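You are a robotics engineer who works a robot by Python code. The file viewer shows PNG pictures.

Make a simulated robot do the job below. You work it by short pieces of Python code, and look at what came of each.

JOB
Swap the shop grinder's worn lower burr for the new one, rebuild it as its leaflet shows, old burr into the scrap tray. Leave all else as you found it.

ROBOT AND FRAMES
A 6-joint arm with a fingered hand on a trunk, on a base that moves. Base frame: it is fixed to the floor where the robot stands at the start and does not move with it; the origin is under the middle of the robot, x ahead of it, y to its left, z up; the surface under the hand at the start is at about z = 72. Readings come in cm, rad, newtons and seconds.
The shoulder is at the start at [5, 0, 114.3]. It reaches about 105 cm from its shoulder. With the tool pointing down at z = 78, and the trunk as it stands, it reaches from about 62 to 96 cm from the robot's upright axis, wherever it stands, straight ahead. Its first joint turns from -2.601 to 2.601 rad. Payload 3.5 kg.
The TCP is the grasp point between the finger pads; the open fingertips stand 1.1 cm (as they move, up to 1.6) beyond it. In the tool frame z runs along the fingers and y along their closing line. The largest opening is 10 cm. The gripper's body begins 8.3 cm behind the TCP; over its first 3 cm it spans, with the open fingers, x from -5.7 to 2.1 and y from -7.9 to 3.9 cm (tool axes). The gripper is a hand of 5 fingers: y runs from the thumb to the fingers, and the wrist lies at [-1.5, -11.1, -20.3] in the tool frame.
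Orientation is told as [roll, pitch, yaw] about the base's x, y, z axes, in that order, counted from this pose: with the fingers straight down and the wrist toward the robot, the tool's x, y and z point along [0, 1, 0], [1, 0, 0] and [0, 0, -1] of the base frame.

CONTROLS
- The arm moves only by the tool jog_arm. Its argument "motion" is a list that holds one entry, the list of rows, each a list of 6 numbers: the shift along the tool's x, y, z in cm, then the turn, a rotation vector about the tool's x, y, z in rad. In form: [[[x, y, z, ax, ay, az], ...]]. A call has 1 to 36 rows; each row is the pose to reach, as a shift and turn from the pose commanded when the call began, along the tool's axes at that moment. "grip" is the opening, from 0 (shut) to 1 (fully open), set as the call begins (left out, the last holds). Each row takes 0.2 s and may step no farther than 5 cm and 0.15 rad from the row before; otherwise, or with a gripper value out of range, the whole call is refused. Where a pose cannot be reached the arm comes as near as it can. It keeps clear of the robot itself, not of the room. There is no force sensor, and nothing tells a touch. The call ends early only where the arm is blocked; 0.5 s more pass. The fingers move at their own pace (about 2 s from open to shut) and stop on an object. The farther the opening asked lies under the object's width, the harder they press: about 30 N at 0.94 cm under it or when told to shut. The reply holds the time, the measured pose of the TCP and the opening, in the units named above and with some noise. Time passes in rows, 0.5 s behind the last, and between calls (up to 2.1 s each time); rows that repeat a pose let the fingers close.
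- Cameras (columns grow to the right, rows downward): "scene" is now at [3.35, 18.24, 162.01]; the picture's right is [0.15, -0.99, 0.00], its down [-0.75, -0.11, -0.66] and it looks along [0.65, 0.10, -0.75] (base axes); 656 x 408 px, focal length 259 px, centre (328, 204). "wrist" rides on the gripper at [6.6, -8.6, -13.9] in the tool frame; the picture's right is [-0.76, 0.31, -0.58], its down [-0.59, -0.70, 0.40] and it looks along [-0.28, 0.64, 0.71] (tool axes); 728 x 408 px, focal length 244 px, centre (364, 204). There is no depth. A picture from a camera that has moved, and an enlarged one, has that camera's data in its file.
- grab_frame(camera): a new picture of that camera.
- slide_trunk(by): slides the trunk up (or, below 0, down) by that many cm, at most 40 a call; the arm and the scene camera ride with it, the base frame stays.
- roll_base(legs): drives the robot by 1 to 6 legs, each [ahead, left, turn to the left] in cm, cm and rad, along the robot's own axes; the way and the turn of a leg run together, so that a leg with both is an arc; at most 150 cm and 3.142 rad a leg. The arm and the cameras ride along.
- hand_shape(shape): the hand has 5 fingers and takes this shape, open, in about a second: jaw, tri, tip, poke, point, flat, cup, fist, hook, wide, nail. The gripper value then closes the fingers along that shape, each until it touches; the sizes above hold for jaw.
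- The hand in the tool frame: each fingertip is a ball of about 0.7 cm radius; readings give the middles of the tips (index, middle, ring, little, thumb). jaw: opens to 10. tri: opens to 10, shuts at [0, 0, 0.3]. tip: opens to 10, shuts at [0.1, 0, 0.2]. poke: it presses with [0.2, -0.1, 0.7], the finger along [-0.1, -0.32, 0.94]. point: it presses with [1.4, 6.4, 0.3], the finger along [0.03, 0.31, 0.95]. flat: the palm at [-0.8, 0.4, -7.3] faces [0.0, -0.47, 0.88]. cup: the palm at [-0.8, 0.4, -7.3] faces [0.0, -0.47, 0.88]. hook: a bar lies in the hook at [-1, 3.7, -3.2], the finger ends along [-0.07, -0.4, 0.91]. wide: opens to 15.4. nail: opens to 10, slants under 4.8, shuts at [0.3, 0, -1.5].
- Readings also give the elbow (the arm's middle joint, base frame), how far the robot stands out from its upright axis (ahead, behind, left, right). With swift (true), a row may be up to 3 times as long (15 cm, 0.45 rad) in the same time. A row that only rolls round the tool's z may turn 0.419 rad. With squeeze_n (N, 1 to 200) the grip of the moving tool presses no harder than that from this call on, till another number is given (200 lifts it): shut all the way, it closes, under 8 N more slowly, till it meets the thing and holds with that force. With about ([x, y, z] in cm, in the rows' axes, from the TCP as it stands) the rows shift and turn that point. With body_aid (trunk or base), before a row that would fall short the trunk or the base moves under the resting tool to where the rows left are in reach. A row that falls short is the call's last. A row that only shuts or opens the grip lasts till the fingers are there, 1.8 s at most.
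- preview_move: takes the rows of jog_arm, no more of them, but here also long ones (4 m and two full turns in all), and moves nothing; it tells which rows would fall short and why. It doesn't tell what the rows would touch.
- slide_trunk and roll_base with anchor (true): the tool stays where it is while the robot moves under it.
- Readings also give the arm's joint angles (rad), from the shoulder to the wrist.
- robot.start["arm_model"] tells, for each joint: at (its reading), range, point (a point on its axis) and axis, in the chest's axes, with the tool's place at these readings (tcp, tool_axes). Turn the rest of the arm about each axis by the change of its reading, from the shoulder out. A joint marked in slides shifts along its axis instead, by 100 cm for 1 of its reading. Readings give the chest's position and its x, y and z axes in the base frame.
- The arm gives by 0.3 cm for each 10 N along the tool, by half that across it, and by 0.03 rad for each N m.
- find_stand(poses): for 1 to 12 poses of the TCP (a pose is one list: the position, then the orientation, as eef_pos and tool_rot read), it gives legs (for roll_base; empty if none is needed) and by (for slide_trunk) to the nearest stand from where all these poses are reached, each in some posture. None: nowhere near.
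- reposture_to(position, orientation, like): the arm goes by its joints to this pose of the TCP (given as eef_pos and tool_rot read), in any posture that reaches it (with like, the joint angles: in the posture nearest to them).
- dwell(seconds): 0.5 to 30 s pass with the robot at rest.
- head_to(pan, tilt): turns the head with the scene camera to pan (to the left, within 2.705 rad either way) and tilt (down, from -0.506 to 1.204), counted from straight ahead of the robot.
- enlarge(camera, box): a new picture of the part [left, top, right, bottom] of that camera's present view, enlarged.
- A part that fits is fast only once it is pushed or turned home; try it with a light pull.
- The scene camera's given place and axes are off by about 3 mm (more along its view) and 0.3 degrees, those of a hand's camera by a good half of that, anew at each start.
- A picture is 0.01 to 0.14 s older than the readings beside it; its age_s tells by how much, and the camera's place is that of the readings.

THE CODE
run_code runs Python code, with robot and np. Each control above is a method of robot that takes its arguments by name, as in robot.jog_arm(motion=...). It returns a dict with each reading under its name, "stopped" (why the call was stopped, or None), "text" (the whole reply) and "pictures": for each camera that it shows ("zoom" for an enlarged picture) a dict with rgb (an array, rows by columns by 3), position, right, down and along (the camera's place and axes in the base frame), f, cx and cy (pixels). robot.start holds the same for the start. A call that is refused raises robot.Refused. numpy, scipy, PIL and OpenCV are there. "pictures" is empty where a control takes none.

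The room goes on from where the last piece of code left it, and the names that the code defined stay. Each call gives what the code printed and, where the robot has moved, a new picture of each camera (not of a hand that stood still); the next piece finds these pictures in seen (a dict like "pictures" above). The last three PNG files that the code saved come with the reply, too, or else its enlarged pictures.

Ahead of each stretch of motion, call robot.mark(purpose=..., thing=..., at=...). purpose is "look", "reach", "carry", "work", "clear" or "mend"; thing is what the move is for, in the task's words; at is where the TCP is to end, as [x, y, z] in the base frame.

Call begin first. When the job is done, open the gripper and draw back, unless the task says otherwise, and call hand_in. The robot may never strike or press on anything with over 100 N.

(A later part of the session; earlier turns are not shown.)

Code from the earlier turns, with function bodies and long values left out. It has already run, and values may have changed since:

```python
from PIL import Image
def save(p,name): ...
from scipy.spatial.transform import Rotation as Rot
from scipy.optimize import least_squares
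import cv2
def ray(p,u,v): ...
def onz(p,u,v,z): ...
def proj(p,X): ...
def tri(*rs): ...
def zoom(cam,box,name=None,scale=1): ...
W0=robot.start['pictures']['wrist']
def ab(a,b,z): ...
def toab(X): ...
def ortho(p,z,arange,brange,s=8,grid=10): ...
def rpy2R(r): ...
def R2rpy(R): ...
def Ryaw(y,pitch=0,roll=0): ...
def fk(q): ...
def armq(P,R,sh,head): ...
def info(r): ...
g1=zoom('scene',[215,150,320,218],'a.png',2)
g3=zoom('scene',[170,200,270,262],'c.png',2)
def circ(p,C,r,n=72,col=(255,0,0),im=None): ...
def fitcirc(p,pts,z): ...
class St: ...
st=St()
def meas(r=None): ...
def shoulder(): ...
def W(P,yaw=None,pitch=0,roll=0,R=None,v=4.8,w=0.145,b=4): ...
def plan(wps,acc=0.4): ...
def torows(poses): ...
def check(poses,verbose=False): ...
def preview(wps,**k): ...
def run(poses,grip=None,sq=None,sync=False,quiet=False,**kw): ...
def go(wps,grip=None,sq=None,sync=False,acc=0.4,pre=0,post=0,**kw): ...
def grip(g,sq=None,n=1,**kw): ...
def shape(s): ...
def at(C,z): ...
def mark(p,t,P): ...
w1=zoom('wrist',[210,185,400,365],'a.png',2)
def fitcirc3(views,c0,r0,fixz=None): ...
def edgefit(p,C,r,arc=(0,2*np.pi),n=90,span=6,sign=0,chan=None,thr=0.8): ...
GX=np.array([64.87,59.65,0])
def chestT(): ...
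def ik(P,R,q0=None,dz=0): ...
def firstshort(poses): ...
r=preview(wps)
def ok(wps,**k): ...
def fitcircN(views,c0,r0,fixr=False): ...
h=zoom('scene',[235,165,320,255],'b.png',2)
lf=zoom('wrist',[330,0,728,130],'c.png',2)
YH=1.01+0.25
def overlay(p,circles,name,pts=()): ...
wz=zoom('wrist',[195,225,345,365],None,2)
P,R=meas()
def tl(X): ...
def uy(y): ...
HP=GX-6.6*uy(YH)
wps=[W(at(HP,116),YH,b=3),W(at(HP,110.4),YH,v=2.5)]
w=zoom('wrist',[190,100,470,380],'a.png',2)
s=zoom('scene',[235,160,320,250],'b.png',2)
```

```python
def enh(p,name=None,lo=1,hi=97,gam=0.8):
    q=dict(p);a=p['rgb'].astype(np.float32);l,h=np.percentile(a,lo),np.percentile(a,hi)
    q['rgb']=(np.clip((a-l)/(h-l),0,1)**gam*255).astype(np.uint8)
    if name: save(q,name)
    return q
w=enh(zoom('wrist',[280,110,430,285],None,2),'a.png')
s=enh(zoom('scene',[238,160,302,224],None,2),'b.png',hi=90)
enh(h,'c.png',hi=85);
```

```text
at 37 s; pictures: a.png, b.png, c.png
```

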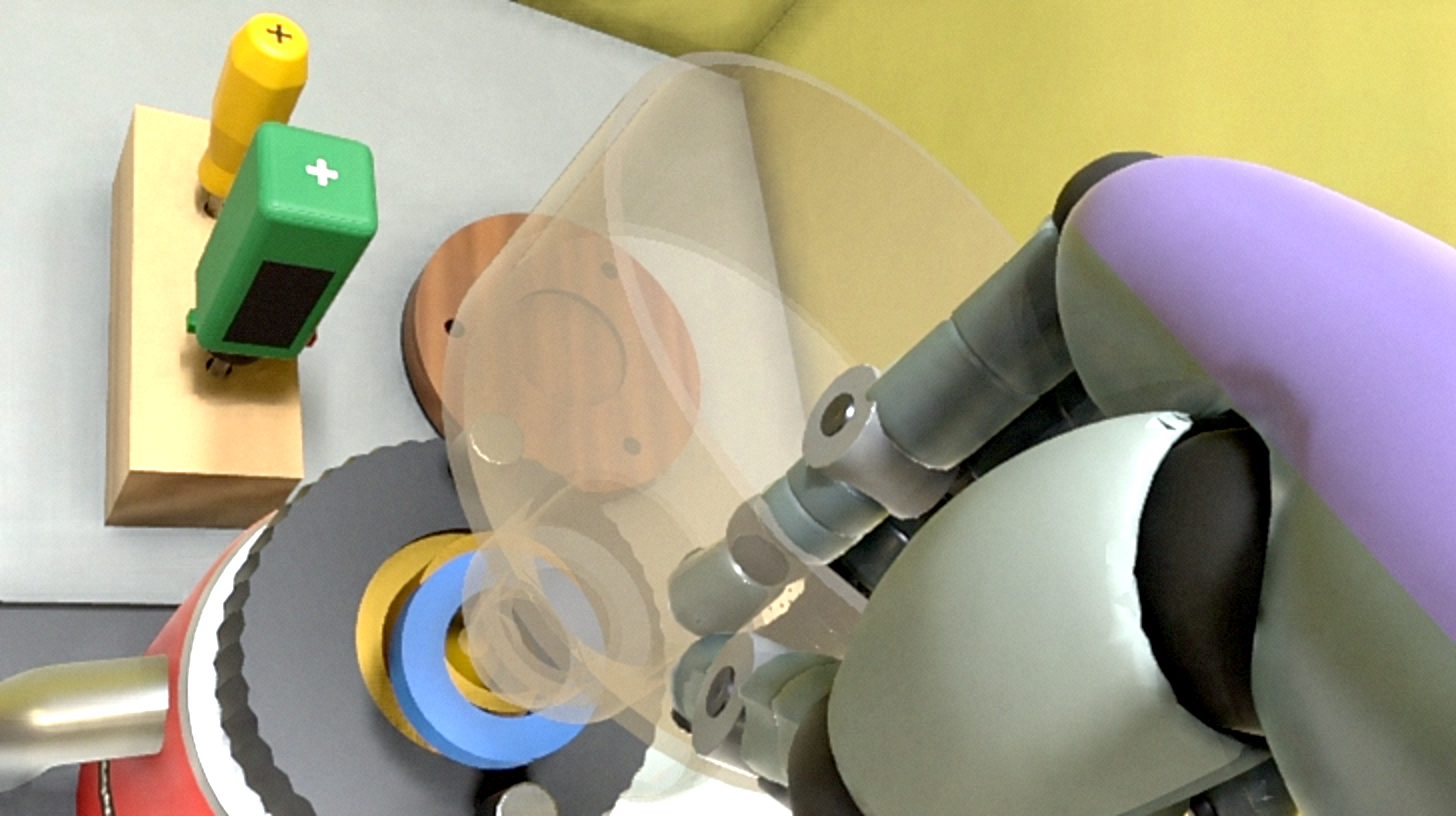

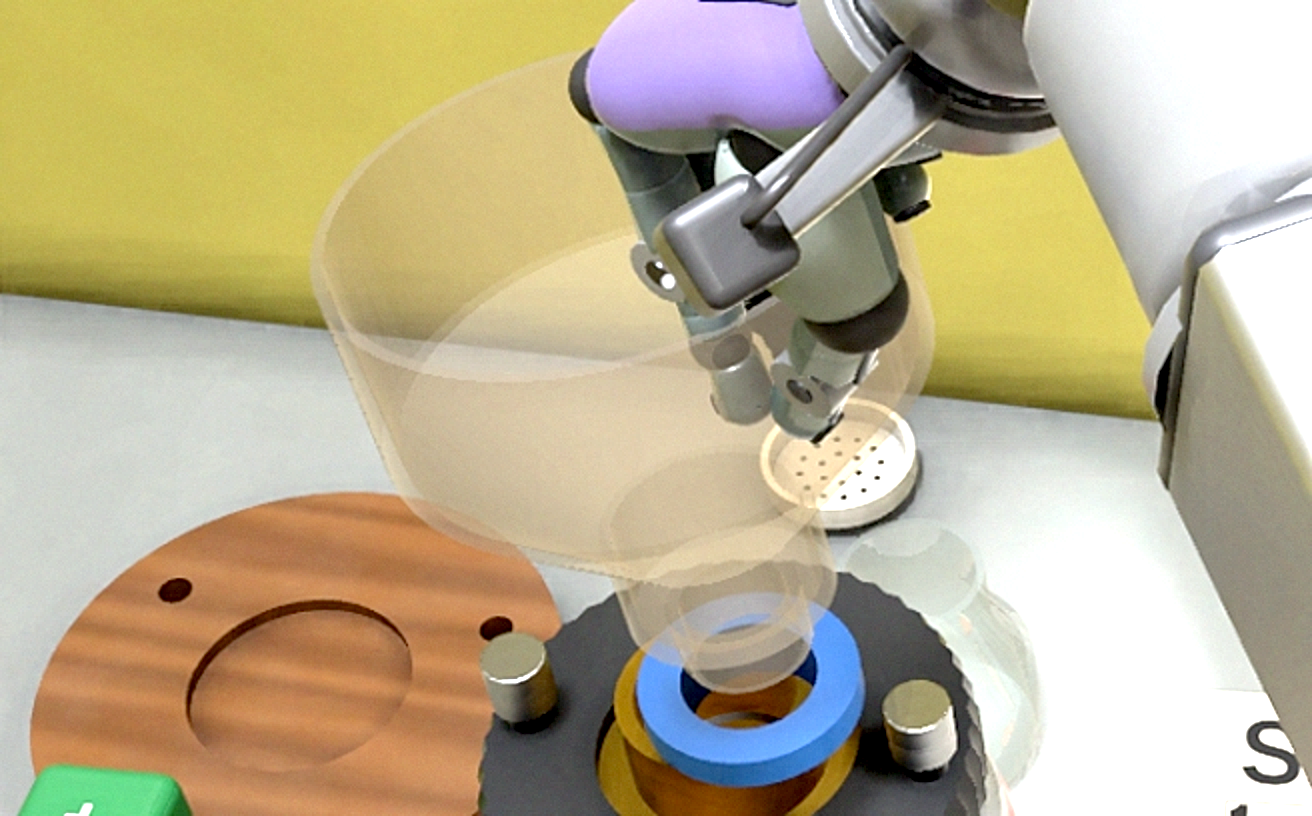

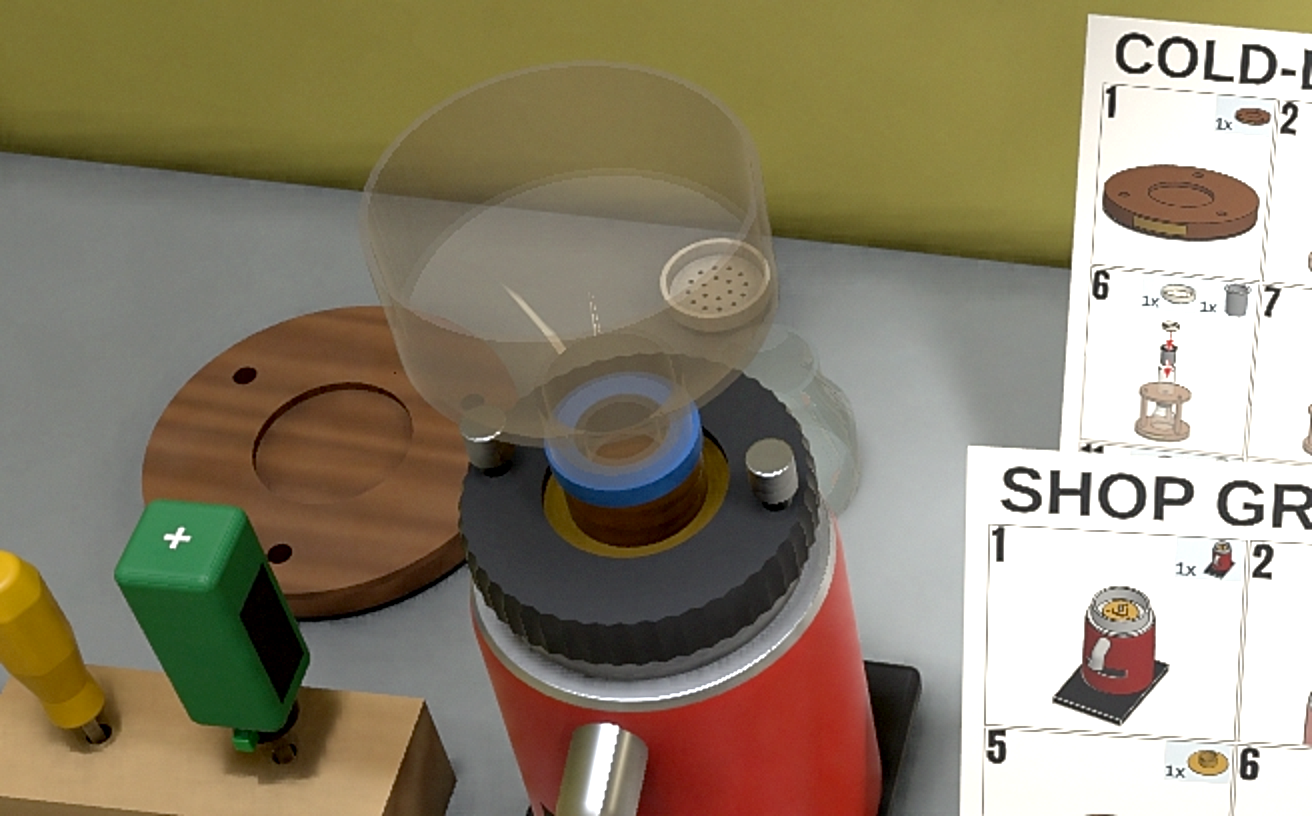

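```python
def fitbody(obs,c0,n0,dims,free=(),show=True):
    """obs: list of (p,circle name,pts); dims: name->(depth below origin, radius); free: [(name,0/1)]"""
    def unpack(x):
        d={k:list(v) for k,v in dims.items()}
        for j,(k,i) in enumerate(free): d[k][i]=x[5+j]
        n=np.array([x[3],x[4],1]);return x[:3],n/np.linalg.norm(n),d
    t=np.linspace(0,2*np.pi,361)
    def res(x):
        c,n,d=unpack(x);e1=np.cross(n,[0,1,0]);e1/=np.linalg.norm(e1);e2=np.cross(n,e1);o=[]
        for p,k,pts in obs:
            C=c-n*d[k][0];uv=proj(p,C+d[k][1]*(np.cos(t)[:,None]*e1+np.sin(t)[:,None]*e2))
            sc=np.linalg.norm(C-p['position'])/p['f']
            for q in pts:
                q=np.array(q,float);j=np.argmin(np.linalg.norm(uv[:-1]-q,axis=1));g=uv[j+1]-uv[(j-1)%360];g/=np.linalg.norm(g)
                o.append(((q-uv[j])[0]*g[1]-(q-uv[j])[1]*g[0])*sc)
        return np.array(o)
    s=least_squares(res,[*c0,n0[0],n0[1]]+[dims[k][i] for k,i in free],loss='soft_l1',f_scale=.05,diff_step=None)
    c,n,d=unpack(s.x)
    if show: print('c',c,'n',n,{k:np.round(v,2).tolist() for k,v in d.items()},'res',np.round(np.abs(s.fun).mean(),3),np.round(np.abs(s.fun).max(),3))
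    return c,n,d
def overlayN(p,c,n,d,name):
    im=p['rgb'].copy();e1=np.cross(n,[0,1,0]);e1/=np.linalg.norm(e1);e2=np.cross(n,e1)
    cols=[(255,0,0),(0,160,0),(0,0,255),(255,0,255),(255,128,0),(0,255,255)]
    for i,(k,(dd,r)) in enumerate(d.items()):
        t=np.linspace(0,2*np.pi,int(30+8*r))
        for u,v in proj(p,c-n*dd+r*(np.cos(t)[:,None]*e1+np.sin(t)[:,None]*e2)): cv2.circle(im,(int(u*16-8),int(v*16-8)),22,cols[i%6],-1,cv2.LINE_AA,4)
    Image.fromarray(im).save(name)
HD=dict(rim=(0,6.75),neck=(12.8,2.7),spig=(15,1.6))
obs=[(w,'rim',[(720,52),(800,68),(900,130),(1010,240),(605,170),(620,265),(680,410)]),
     (s,'rim',[(311,265),(345,180),(450,98),(560,57),(400,365),(510,381),(620,368)]),
     (s,'spig',[(690,672),(740,693),(785,680),(812,645)]),
     (w,'spig',[(470,662),(495,698),(530,711)]),
     (s,'neck',[(635,640),(836,580),(828,615)]),
     (w,'neck',[(466,580),(475,552),(580,724),(620,713)])]
c,n,HD2=fitbody(obs,at(GX,117),(0,0),HD,free=[('rim',1),('spig',0),('spig',1),('neck',0),('neck',1)])
print('tilt',np.degrees(np.arccos(n[2])),'tip',c-n*HD2['spig'][0])
overlayN(w,c,n,HD2,'a.png');overlayN(s,c,n,HD2,'b.png')
```

```text
c [ 64.502  60.08  116.841] n [-0.022  0.13   0.991] {'rim': [0.0, 5.87], 'neck': [13.73, 2.73], 'spig': [15.51, 1.69]} res 0.093 0.313
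tilt 7.588527006402308 tip [ 64.85   58.062 101.468]
at 37 s; pictures: a.png, b.png
```

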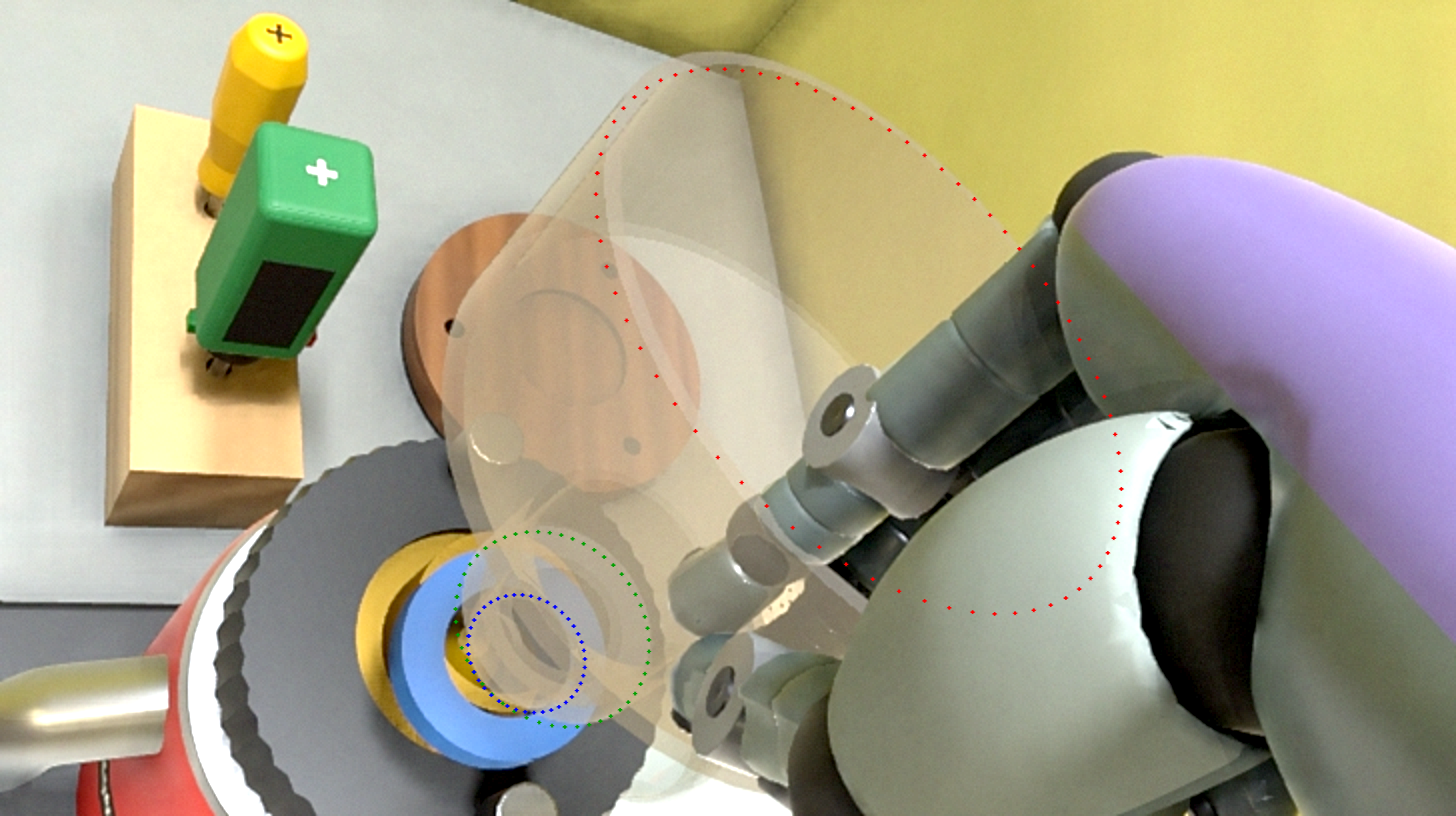

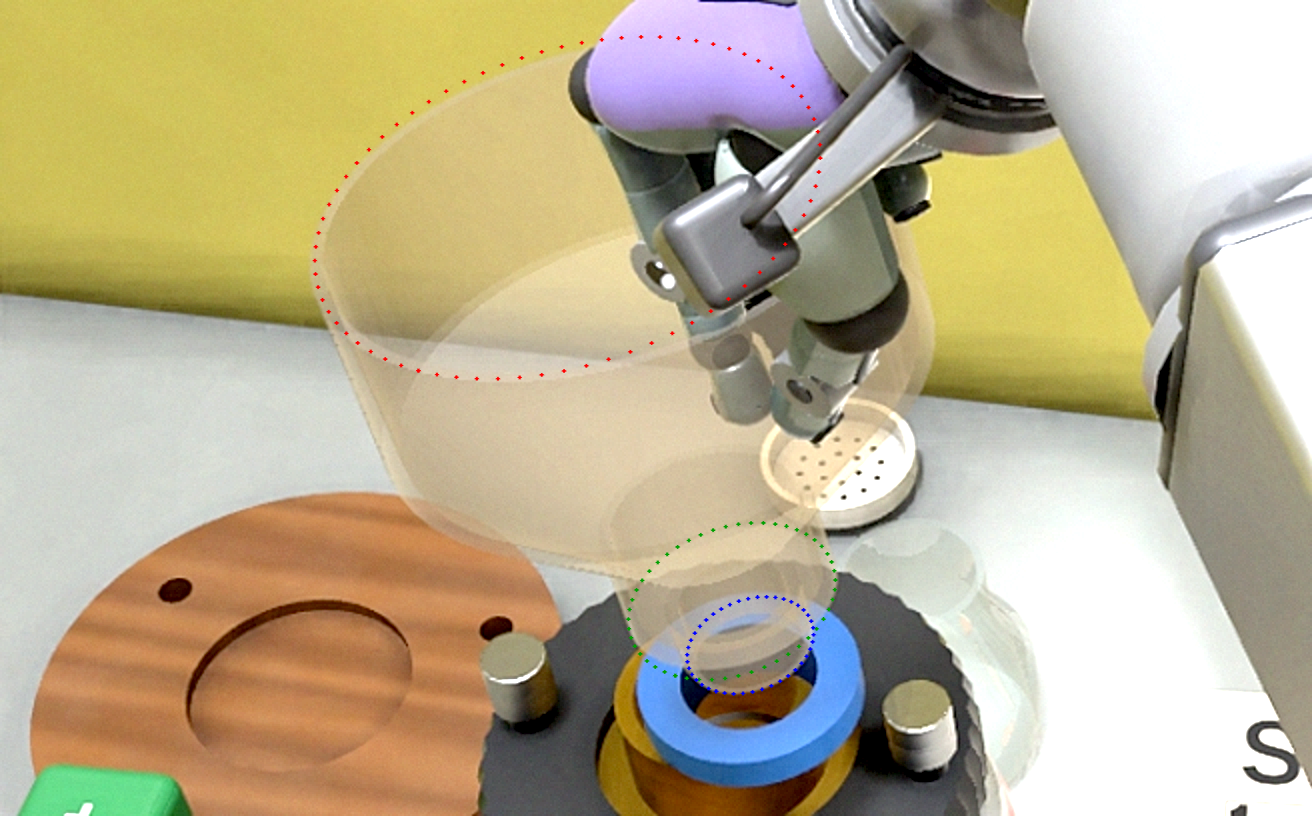

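```python
c,n,HD2=fitbody(obs,at(GX,117),(0,0.12),dict(rim=(0,6.7),neck=(12.8,2.65),spig=(15,1.65)),free=[('spig',0),('neck',0)])
overlayN(w,c,n,HD2,'a.png');overlayN(s,c,n,HD2,'b.png')
P,R=meas(); print('tip',c-n*HD2['spig'][0],'tool',R.T@(c-n*HD2['spig'][0]-P),R.T@n)
def camT(p): return np.array(p['position'],float),np.array([p['right'],p['down'],p['along']],float).T
print('cam in tool',R.T@(camT(w)[0]-P),R.T@camT(w)[1])
sb=zoom('scene',[460,205,530,275],'c.png',2)
```

```text
c [ 65.406  59.892 116.46 ] n [0.049 0.127 0.991] {'rim': [0.0, 6.7], 'neck': [13.33, 2.65], 'spig': [15.02, 1.65]} res 0.113 0.413
tip [ 64.675  57.986 101.575] tool [-0.474  5.038 13.924] [-0.005  0.136 -0.991]
cam in tool [  6.479  -8.487 -13.937] [[-0.758 -0.589 -0.282]
 [ 0.307 -0.703  0.642]
 [-0.576  0.4    0.713]]
at 37 s; pictures: a.png, b.png, c.png
```

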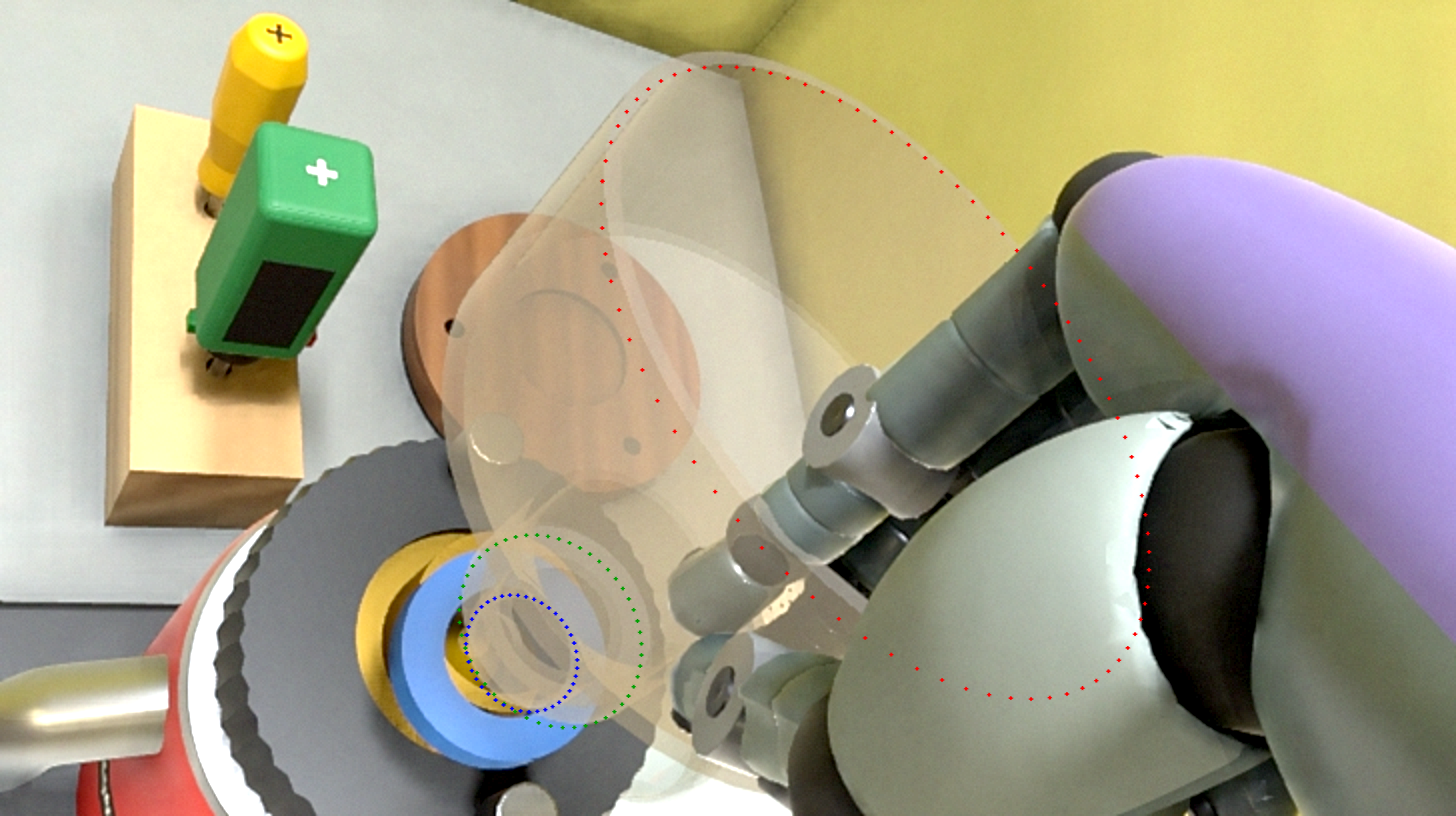

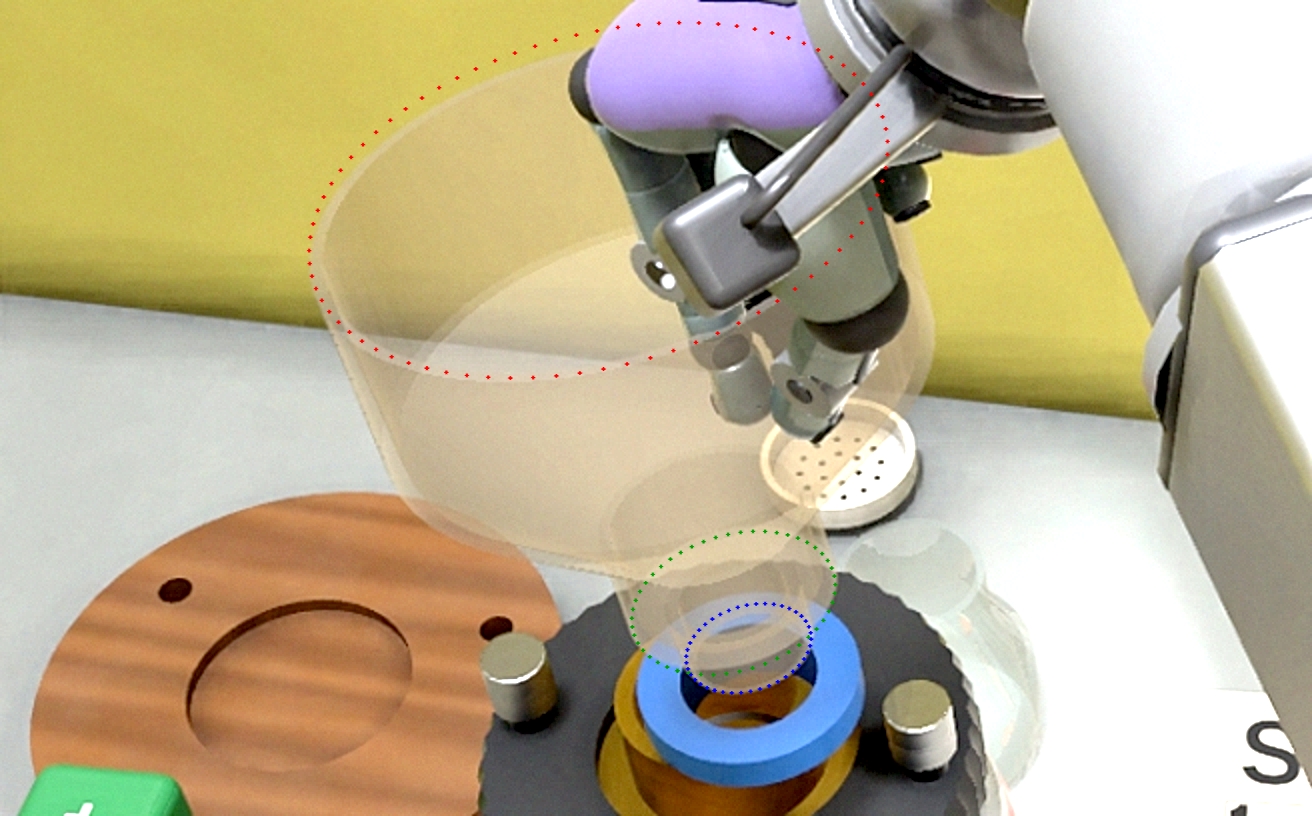

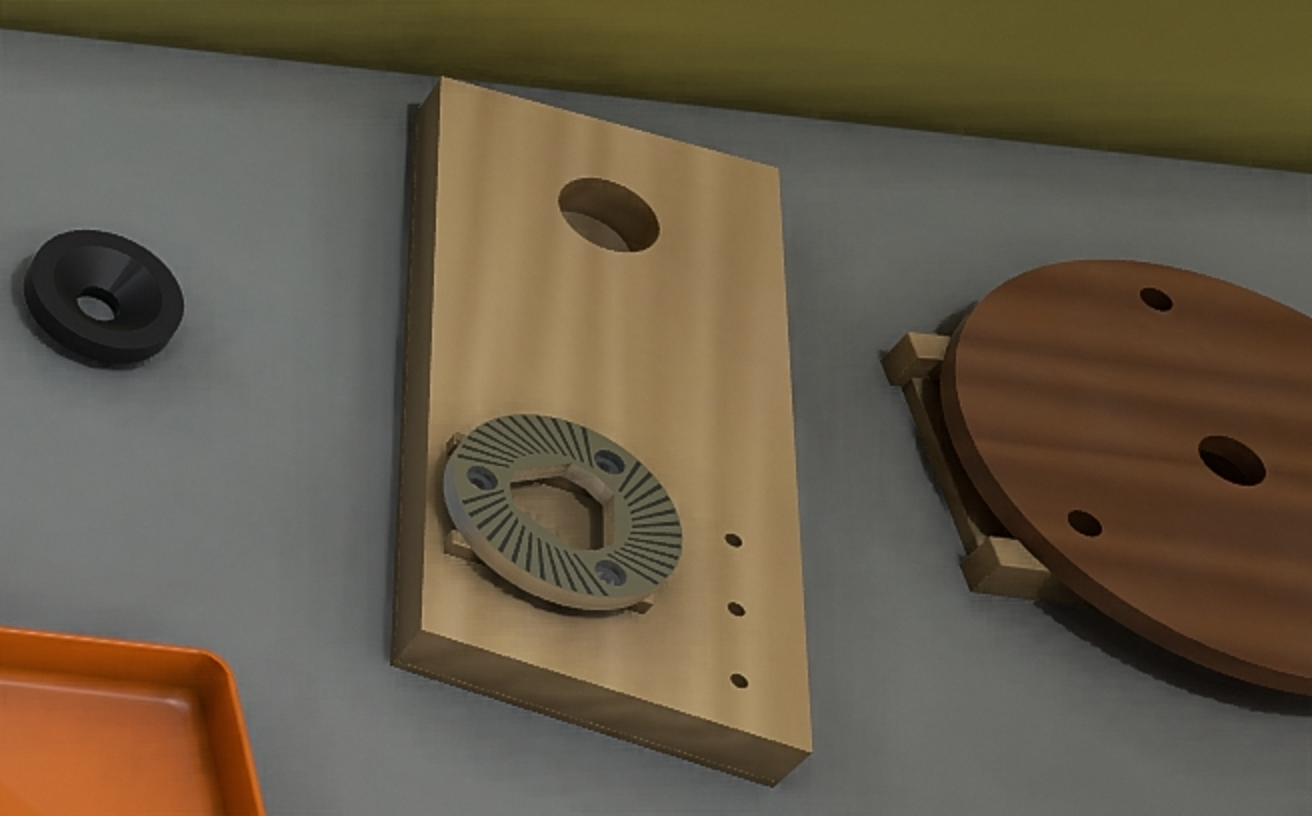

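```python
c1,n1,_=fitbody(obs[:2],at(GX,117),(0.05,0.2),dict(rim=(0,6.75)),free=[('rim',1)])
print(np.degrees(np.arccos(n1[2])), 'tip by axis',c1-15*n1, 'pinch radius', np.linalg.norm(np.cross(P-c1,n1)), (P-c1)@n1)
c2,n2,d2=fitbody(obs[2:],[65,58,101.5],(0.05,0.2),dict(spig=(0,1.65),neck=(-2,2.7)),free=[('neck',0)])
overlayN(w,c1,n1,HD2,'a.png');overlayN(s,c1,n1,HD2,'b.png')
for z in (73.8,74.2,74.6): print(z,fitcirc(sb,[(558,200),(595,177),(640,195),(660,228),(632,252),(585,237)],z), onz(sb,421,629,z))
print(onz(sb,391,663,72),onz(sb,773,786,72),onz(sb,811,753,74.6))
```

```text
c [ 64.13   60.222 116.787] n [-0.002  0.059  0.998] {'rim': [0.0, 5.49]} res 0.094 0.229
3.3638141049418757 tip by axis [ 64.165  59.342 101.813] pinch radius 6.953777210202018 -1.6857233704652854
c [ 64.81   58.084 101.441] n [-0.007  0.082  0.997] {'spig': [0.0, 1.65], 'neck': [-1.99, 2.7]} res 0.034 0.161
73.8 (array([116.393, -18.758,   1.83 ]), np.float64(0.029101807249969358)) [ 94.038 -13.342  73.8  ]
74.2 (array([115.991, -18.594,   1.822]), np.float64(0.028978651058423344)) [ 93.731 -13.201  74.2  ]
74.6 (array([115.589, -18.43 ,   1.814]), np.float64(0.028855494875620336)) [ 93.423 -13.06   74.6  ]
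[ 93.544 -13.103  72.   ] [ 93.973 -25.472  72.   ] [ 93.862 -25.414  74.6  ]
at 37 s; pictures: a.png, b.png
```

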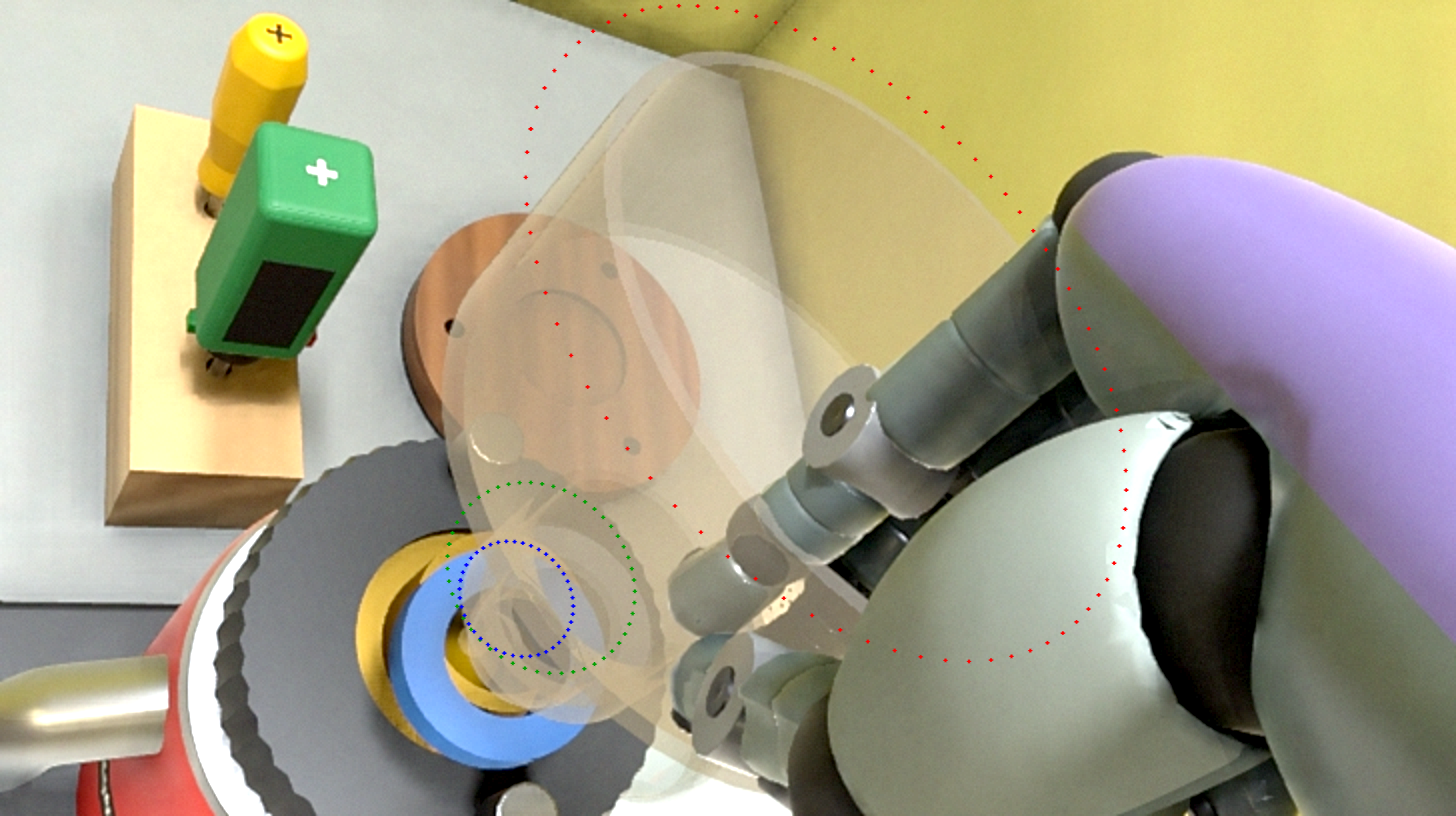

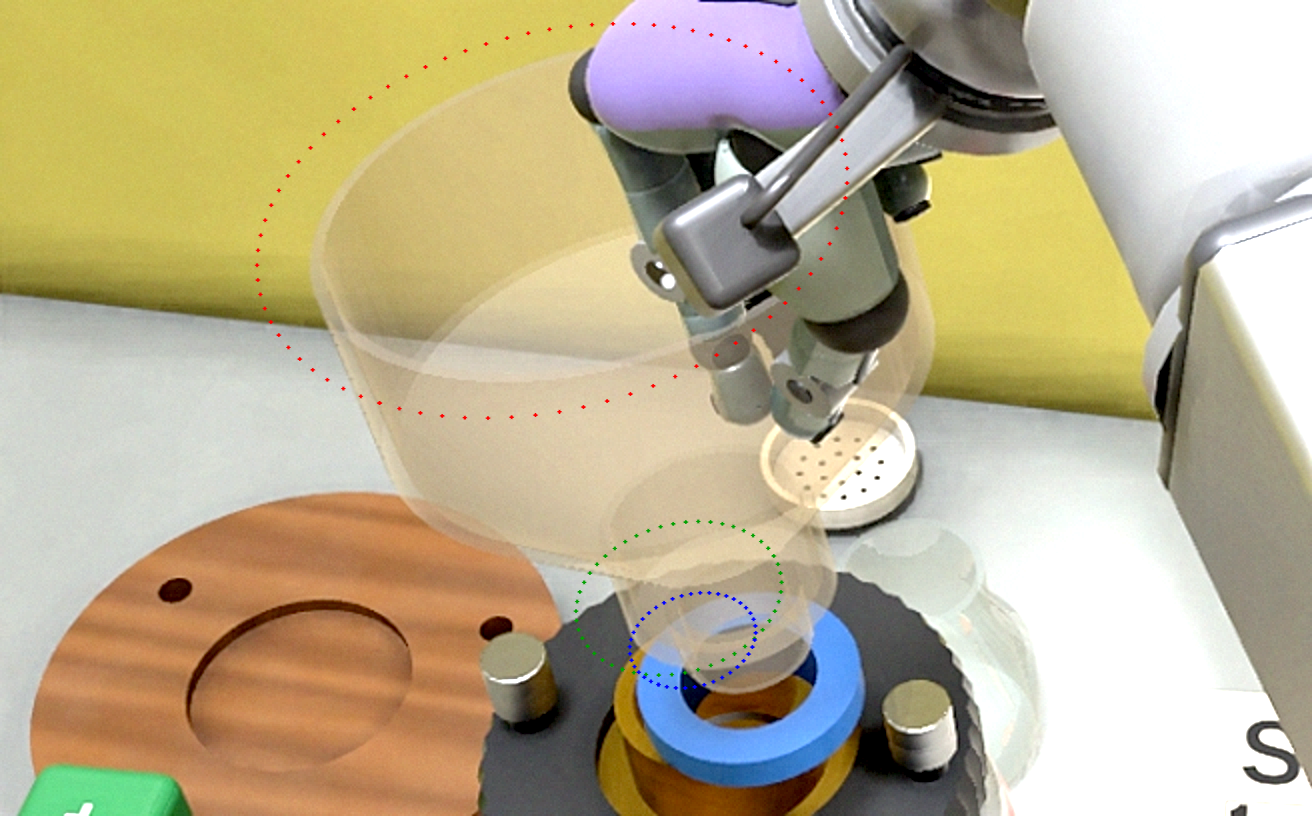

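```python
def fitbody(obs,c0,n0,dims,free=(),show=True,fixn=False,fixz=None):
    def unpack(x):
        d={k:list(v) for k,v in dims.items()}
        for j,(k,i) in enumerate(free): d[k][i]=x[5+j]
        n=np.array([x[3],x[4],1]);return x[:3],n/np.linalg.norm(n),d
    def res(x):
        c,n,d=unpack(x);o=[]
        for p,k,pts in obs:
            C=c-n*d[k][0]
            for u,v in pts:
                O,dd=ray(p,u,v);X=O+dd*((C-O)@n)/(dd@n);rr=np.linalg.norm(X-C);e=(X-C)/rr
                m=np.cross(dd,np.cross(n,e));m/=np.linalg.norm(m)
                o.append((rr-d[k][1])*abs(m@e))
        if fixn: o+=[(x[3]-n0[0])*100,(x[4]-n0[1])*100]
        if fixz is not None: o+=[(x[2]-fixz)*10]
        return np.array(o)
    s=least_squares(res,[*c0,n0[0],n0[1]]+[dims[k][i] for k,i in free],x_scale='jac')
    c,n,d=unpack(s.x)
    if show: print('c',c,'n',n,{k:np.round(v,2).tolist() for k,v in d.items()},'res',np.round(np.abs(s.fun).mean(),3),np.round(np.abs(s.fun).max(),3))
    fitbody.res=s.fun
    return c,n,d
c1,n1,_=fitbody(obs[:2],at(GX,117),(0.05,0.2),dict(rim=(0,6.75)),free=[('rim',1)]);print(fitbody.res)
c,n,HD2=fitbody(obs,at(GX,117),(0,0.12),dict(rim=(0,6.7),neck=(12.8,2.65),spig=(15,1.65)),free=[('spig',0),('neck',0)]);print(fitbody.res)
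print({k:w[k] for k in w if k!='rgb'},{k:s[k] for k in s if k!='rgb'})
overlayN(w,c,n,HD2,'a.png');overlayN(s,c,n,HD2,'b.png')
```

```text
c [ 64.149  60.087 116.821] n [0.011 0.056 0.998] {'rim': [0.0, 5.55]} res 0.092 0.191
[ 0.086  0.059 -0.029  0.071 -0.075 -0.191 -0.081  0.058 -0.124 -0.125  0.066  0.096  0.063  0.169]
c [ 65.259  59.746 116.618] n [0.061 0.138 0.988] {'rim': [0.0, 6.7], 'neck': [12.93, 2.65], 'spig': [14.65, 1.65]} res 0.122 0.311
[ 0.193  0.244  0.176  0.104 -0.061 -0.178 -0.182 -0.034 -0.167 -0.245 -0.311  0.127  0.119  0.115 -0.017  0.074  0.121  0.067 -0.146 -0.119 -0.071  0.025
  0.031  0.101 -0.114  0.072 -0.101  0.1  ]
{'position': array([ 53.95,  47.24, 129.45]), 'right': array([0.817, 0.059, 0.574]), 'down': array([ 0.343, -0.849, -0.401]), 'along': array([ 0.464,  0.524, -0.714]), 'f': 1138.8, 'cx': 770.0, 'cy': 438.4, 'age_s': 0.023} {'position': array([ 21.46,  20.  , 168.32]), 'right': array([ 0.411, -0.912,  0.001]), 'down': array([-0.688, -0.311, -0.656]), 'along': array([ 0.599,  0.269, -0.755]), 'f': 3296.8, 'cx': 1395.6, 'cy': 561.0, 'age_s': 0.02}
at 37 s; pictures: a.png, b.png
```

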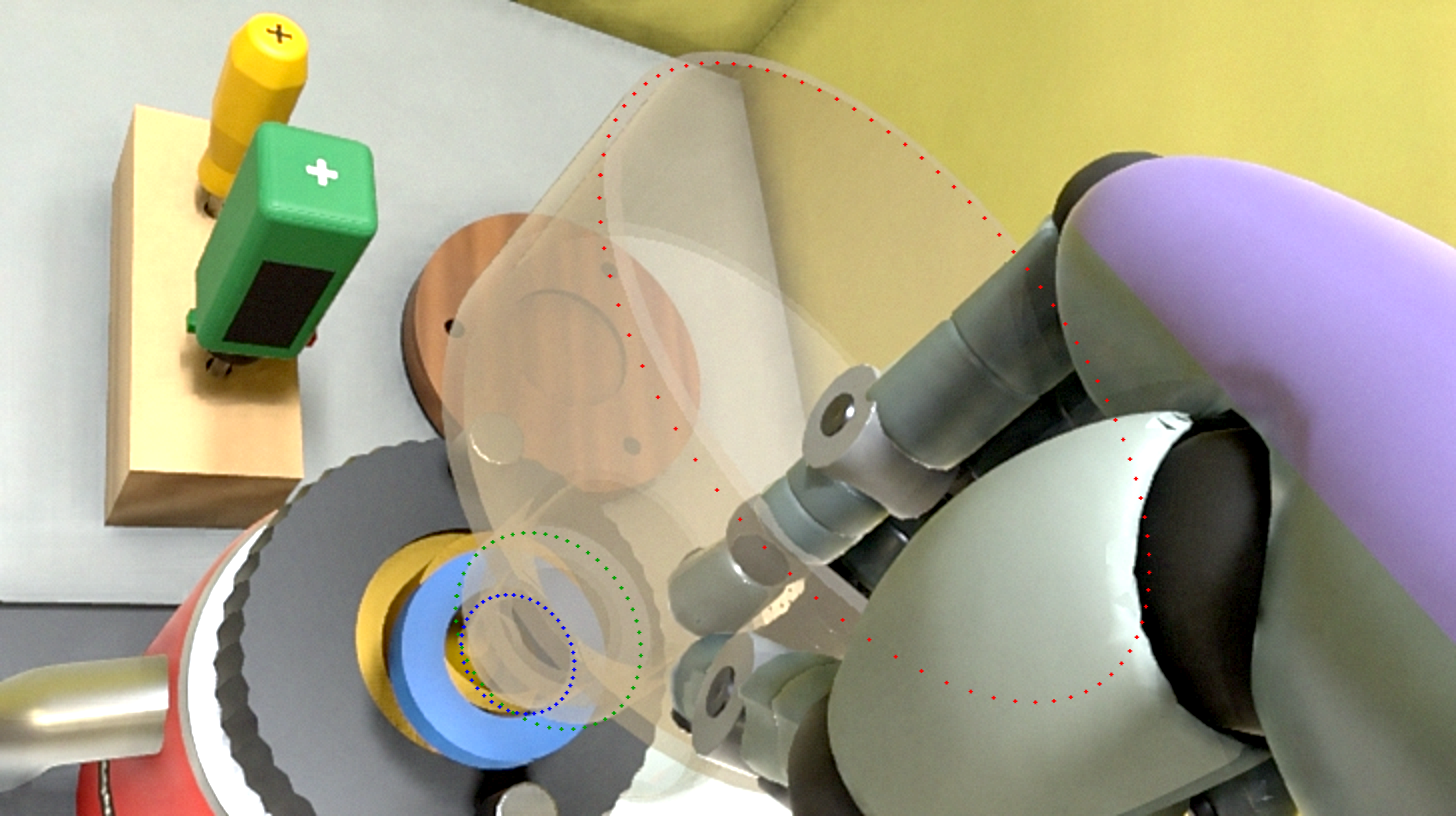

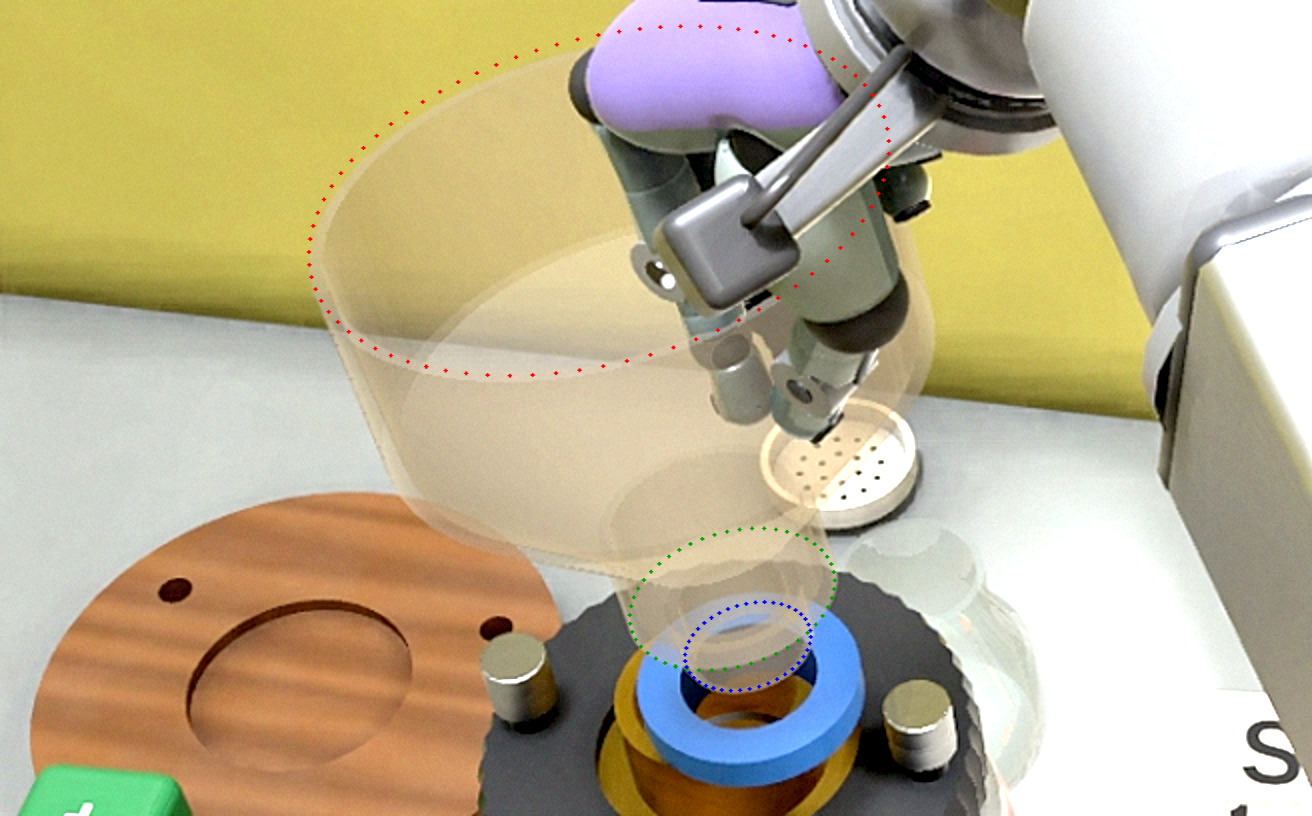

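```python
def cit(p,P,rpy):
    R=rpy2R(rpy);c,A=camT(p);return R.T@(c-np.array(P)),R.T@A
base=cit(W0,robot.start['eef_pos'],robot.start['tool_rot'])
for nm,a in [('W0',base),('w1',cit(w1,[64.66,59.3,120.21],[-0.001,-0.005,1.638])),('wz',cit(wz,[64.83,59.68,117.36],[0.003,-0.003,1.26])),('lf',cit(lf,[70.03,-7.32,75.53],[0.004,-0.006,1.3])),('now',cit(w,st.last['eef_pos'],st.last['tool_rot'])),('lastpic',cit(st.last['pictures']['wrist'],st.last['eef_pos'],st.last['tool_rot']) if st.last['pictures'] else base)]:
    print(nm,a[0],Rot.from_matrix(a[1]@base[1].T).as_rotvec())
print(st.last['pictures'].keys())
import os;print(sorted(os.listdir('.')))
print(Image.open(sorted(f for f in os.listdir('.') if 'zoom' in f)[-1]).info)
print(robot.preview_move(motion=[[[0,0,0,0,0,0]]]))if 0 else None
r=robot.preview_move(motion=[[[0,0,0,0,0,0]]]);print(r.keys(),r['text'])
```

```text
W0 [  6.636  -8.726 -13.935] [0. 0. 0.]
w1 [  6.498  -8.523 -13.759] [-0.001  0.001 -0.002]
wz [  6.55   -8.634 -13.956] [-0.004  0.002 -0.   ]
lf [  6.884  -8.704 -13.855] [-0.     0.001 -0.002]
now [  6.479  -8.487 -13.937] [-0.002  0.001 -0.002]
lastpic [  6.636  -8.726 -13.935] [0. 0. 0.]
dict_keys([])
['.link', '.mark', '.new', '.shown', 'a.png', 'b.png', 'c.png', 'now.json', 'pics', 'printed.txt']
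Traceback (most recent call last):
  File "code35", line 8, in <module>
    print(Image.open(sorted(f for f in os.listdir('.') if 'zoom' in f)[-1]).info)
                     ~~~~~~~~~~~~~~~~~~~~~~~~~~~~~~~~~~~~~~~~~~~~~~~~~^^^^
IndexError: list index out of range
at 37 s; pictures: none, as the robot has not moved
```

```python
def tiny(): Image.fromarray(np.zeros((8,8,3),np.uint8)).save('t.png')
def rect(p,C,half,res=0.02,e1=np.array([1.,0,0]),e2=np.array([0,1.,0])):
    g=np.arange(-half,half+1e-9,res);X=np.array(C)+g[:,None,None]*(-e1)+g[None,:,None]*(-e2)
    uv=proj(p,X).astype(np.float32)
    return cv2.remap(p['rgb'],uv[...,0]-.5,uv[...,1]-.5,cv2.INTER_CUBIC),X
def zat(cam,X,half=None,name=None,scale=1,pic=None):
    pic=pic or robot.grab_frame(camera=cam)['pictures'][cam]
    u,v=proj(pic,X);H,Wd=pic['rgb'].shape[:2];hv=half or H/12;hu=hv*Wd/H
    u=np.clip(u,hu,Wd-hu);v=np.clip(v,hv,H-hv)
    return zoom(cam,[u-hu,v-hv,u+hu,v+hv],name,scale)
def blob(p,C,area,sign,half=1.3):
    im,X=rect(p,C,half);g=cv2.GaussianBlur(im.astype(np.float32).mean(2),(0,0),1)*sign
    bg=np.median(g);pk=np.percentile(g,100-100*area*0.35/(2*half)**2)
    if pk-bg<7: return None
    m=(g>(bg+pk)/2).astype(np.uint8);k,lab,stt,cen=cv2.connectedComponentsWithStats(m);best=None
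    for i in range(1,k):
        a=stt[i,4]*4e-4;x,y,ww,hh=stt[i,:4]
        if x==0 or y==0 or x+ww==m.shape[1] or y+hh==m.shape[0] or not .6*area<a<1.5*area or not .75<ww/hh<1.33: continue
        q=X[lab==i].mean(0)
        if best is None or np.linalg.norm(q-C)<np.linalg.norm(best[0]-C): best=(q,a)
    return best
d0=[onz(g1,185,568,74),onz(g3,813,228,74),onz(s,497,628,74)]
LM={'g':(np.array([56.5,75.95,94.2]),0.42,1),'y':(np.array([53.42,84.0,91.3]),0.42,-1),
    'd1':(d0[0],0.8,-1),'d2':(d0[1],0.8,-1),'d3':(d0[2],0.8,-1),
    'h1':(onz(sb,733,540,74.5),0.3,-1),'h2':(onz(sb,736,609,74.5),0.3,-1),'h3':(onz(sb,739,681,74.5),0.3,-1),
    'r1':(onz(sb,1156,299,74.9),0.85,-1),'r2':(onz(sb,1085,523,74.9),0.85,-1)}
for k,(C,a,sg) in LM.items():
    for nm,p in [('g1',g1),('g3',g3),('sb',sb),('w',w),('s',s)]:
        u,v=proj(p,C)
        if 20<u<p['rgb'].shape[1]-20 and 20<v<p['rgb'].shape[0]-20: print(k,nm,C,blob(p,C,a,sg))
print(sorted(os.listdir('pics')))
print(Image.open('pics/'+sorted(os.listdir('pics'))[-1]).info)
```

```text
g g1 [56.5  75.95 94.2 ] (array([56.522, 75.879, 94.2  ]), np.float64(0.4248))
g g3 [56.5  75.95 94.2 ] (array([56.52 , 75.874, 94.2  ]), np.float64(0.41600000000000004))
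g w [56.5  75.95 94.2 ] None
y g3 [53.42 84.   91.3 ] (array([53.43 , 83.927, 91.3  ]), np.float64(0.35760000000000003))
y w [53.42 84.   91.3 ] (array([53.487, 84.552, 91.3  ]), np.float64(0.2936))
d1 g1 [76.112 94.876 74.   ] (array([76.08 , 94.813, 74.   ]), np.float64(1.1444))
d1 w [76.112 94.876 74.   ] None
d1 s [76.112 94.876 74.   ] (array([76.04 , 94.786, 74.   ]), np.float64(1.1728))
d2 g3 [67.353 85.927 74.   ] None
d2 w [67.353 85.927 74.   ] None
d3 g1 [79.478 82.713 74.   ] None
d3 w [79.478 82.713 74.   ] (array([79.829, 83.322, 74.   ]), np.float64(1.1676))
d3 s [79.478 82.713 74.   ] (array([79.466, 82.772, 74.   ]), np.float64(1.0124))
h1 sb [101.858 -22.981  74.5  ] (array([101.861, -22.999,  74.5  ]), np.float64(0.23240000000000002))
h2 sb [ 98.881 -23.102  74.5  ] (array([ 98.876, -23.109,  74.5  ]), np.float64(0.228))
h3 sb [ 95.878 -23.22   74.5  ] (array([ 95.89 , -23.229,  74.5  ]), np.float64(0.23040000000000002))
r1 sb [119.466 -37.269  74.9  ] (array([119.461, -37.281,  74.9  ]), np.float64(0.8964000000000001))
r2 sb [107.441 -34.232  74.9  ] (array([107.429, -34.227,  74.9  ]), np.float64(0.8928))
['000_scene.json', '000_scene.png', '000_wrist.json', '000_wrist.png', '001_scene.json', '001_scene.png', '001_wrist.json', '001_wrist.png', '002_zoom.json', '002_zoom.png', '003_zoom.json', '003_zoom.png', '004_zoom.json', '004_zoom.png', '005_zoom.json', '005_zoom.png', '006_zoom.json', '006_zoom.png', '007_zoom.json', '007_zoom.png', '008_zoom.json', '008_zoom.png', '009_zoom.json', '009_zoom.png', '010_zoom.json', '010_zoom.png', '011_zoom.json', '011_zoom.png', '012_zoom.json', '012_zoom.png', '013_zoom.json', '013_zoom.png', '014_zoom.json', '014_zoom.png', '015_zoom.json', '015_zoom.png', '016_zoom.json', '016_zoom.png', '017_zoom.json', '017_zoom.png',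 '018_zoom.json', '018_zoom.png', '020_scene.json', '020_scene.png', '020_wrist.json', '020_wrist.png', '021_scene.json', '021_scene.png', '022_scene.json', '022_scene.png', '023_scene.json', '023_scene.png', '024_zoom.json', '024_zoom.png', '025_zoom.json', '025_zoom.png', '026_zoom.json', '026_zoom.png', '028_scene.json', '028_scene.png', '028_wrist.json', '028_wrist.png', '031_scene.json', '031_scene.png', '031_wrist.json', '031_wrist.png', '032_zoom.json', '032_zoom.png', '033_zoom.json', '033_zoom.png', '034_zoom.json', '034_zoom.png', '038_zoom.json', '038_zoom.png', '039_scene.json', '039_scene.png', '039_wrist.json', '039_wrist.png', '041_scene.json', '041_scene.png', '041_wrist.json', '041_wrist.png', '052_scene.json', '052_scene.png', '052_wrist.json', '052_wrist.png', '055_scene.json', '055_scene.png', '055_wrist.json', '055_wrist.png', '058_zoom.json', '058_zoom.png', '059_scene.json', '059_scene.png', '059_wrist.json', '059_wrist.png', '060_zoom.json', '060_zoom.png', '061_zoom.json', '061_zoom.png', '062_zoom.json', '062_zoom.png', '063_zoom.json', '063_zoom.png', '065_zoom.json', '065_zoom.png', '066_scene.json', '066_scene.png', '066_wrist.json', '066_wrist.png', '071_zoom.json', '071_zoom.png', '072_zoom.json', '072_zoom.png', '073_zoom.json', '073_zoom.png', '074_scene.json', '074_scene.png', '074_wrist.json', '074_wrist.png', '075_zoom.json', '075_zoom.png', '076_zoom.json', '076_zoom.png', '077_wrist.json', '077_wrist.png', '082_zoom.json', '082_zoom.png', '084_zoom.json', '084_zoom.png', '085_scene.json', '085_scene.png', '085_wrist.json', '085_wrist.png', '087_zoom.json', '087_zoom.png', '088_zoom.json', '088_zoom.png', '089_scene.json', '089_scene.png', '089_wrist.json', '089_wrist.png', '090_zoom.json', '090_zoom.png', '091_zoom.json', '091_zoom.png',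 '092_zoom.json', '092_zoom.png']
{}
at 37 s; pictures: none, as the robot has not moved
```

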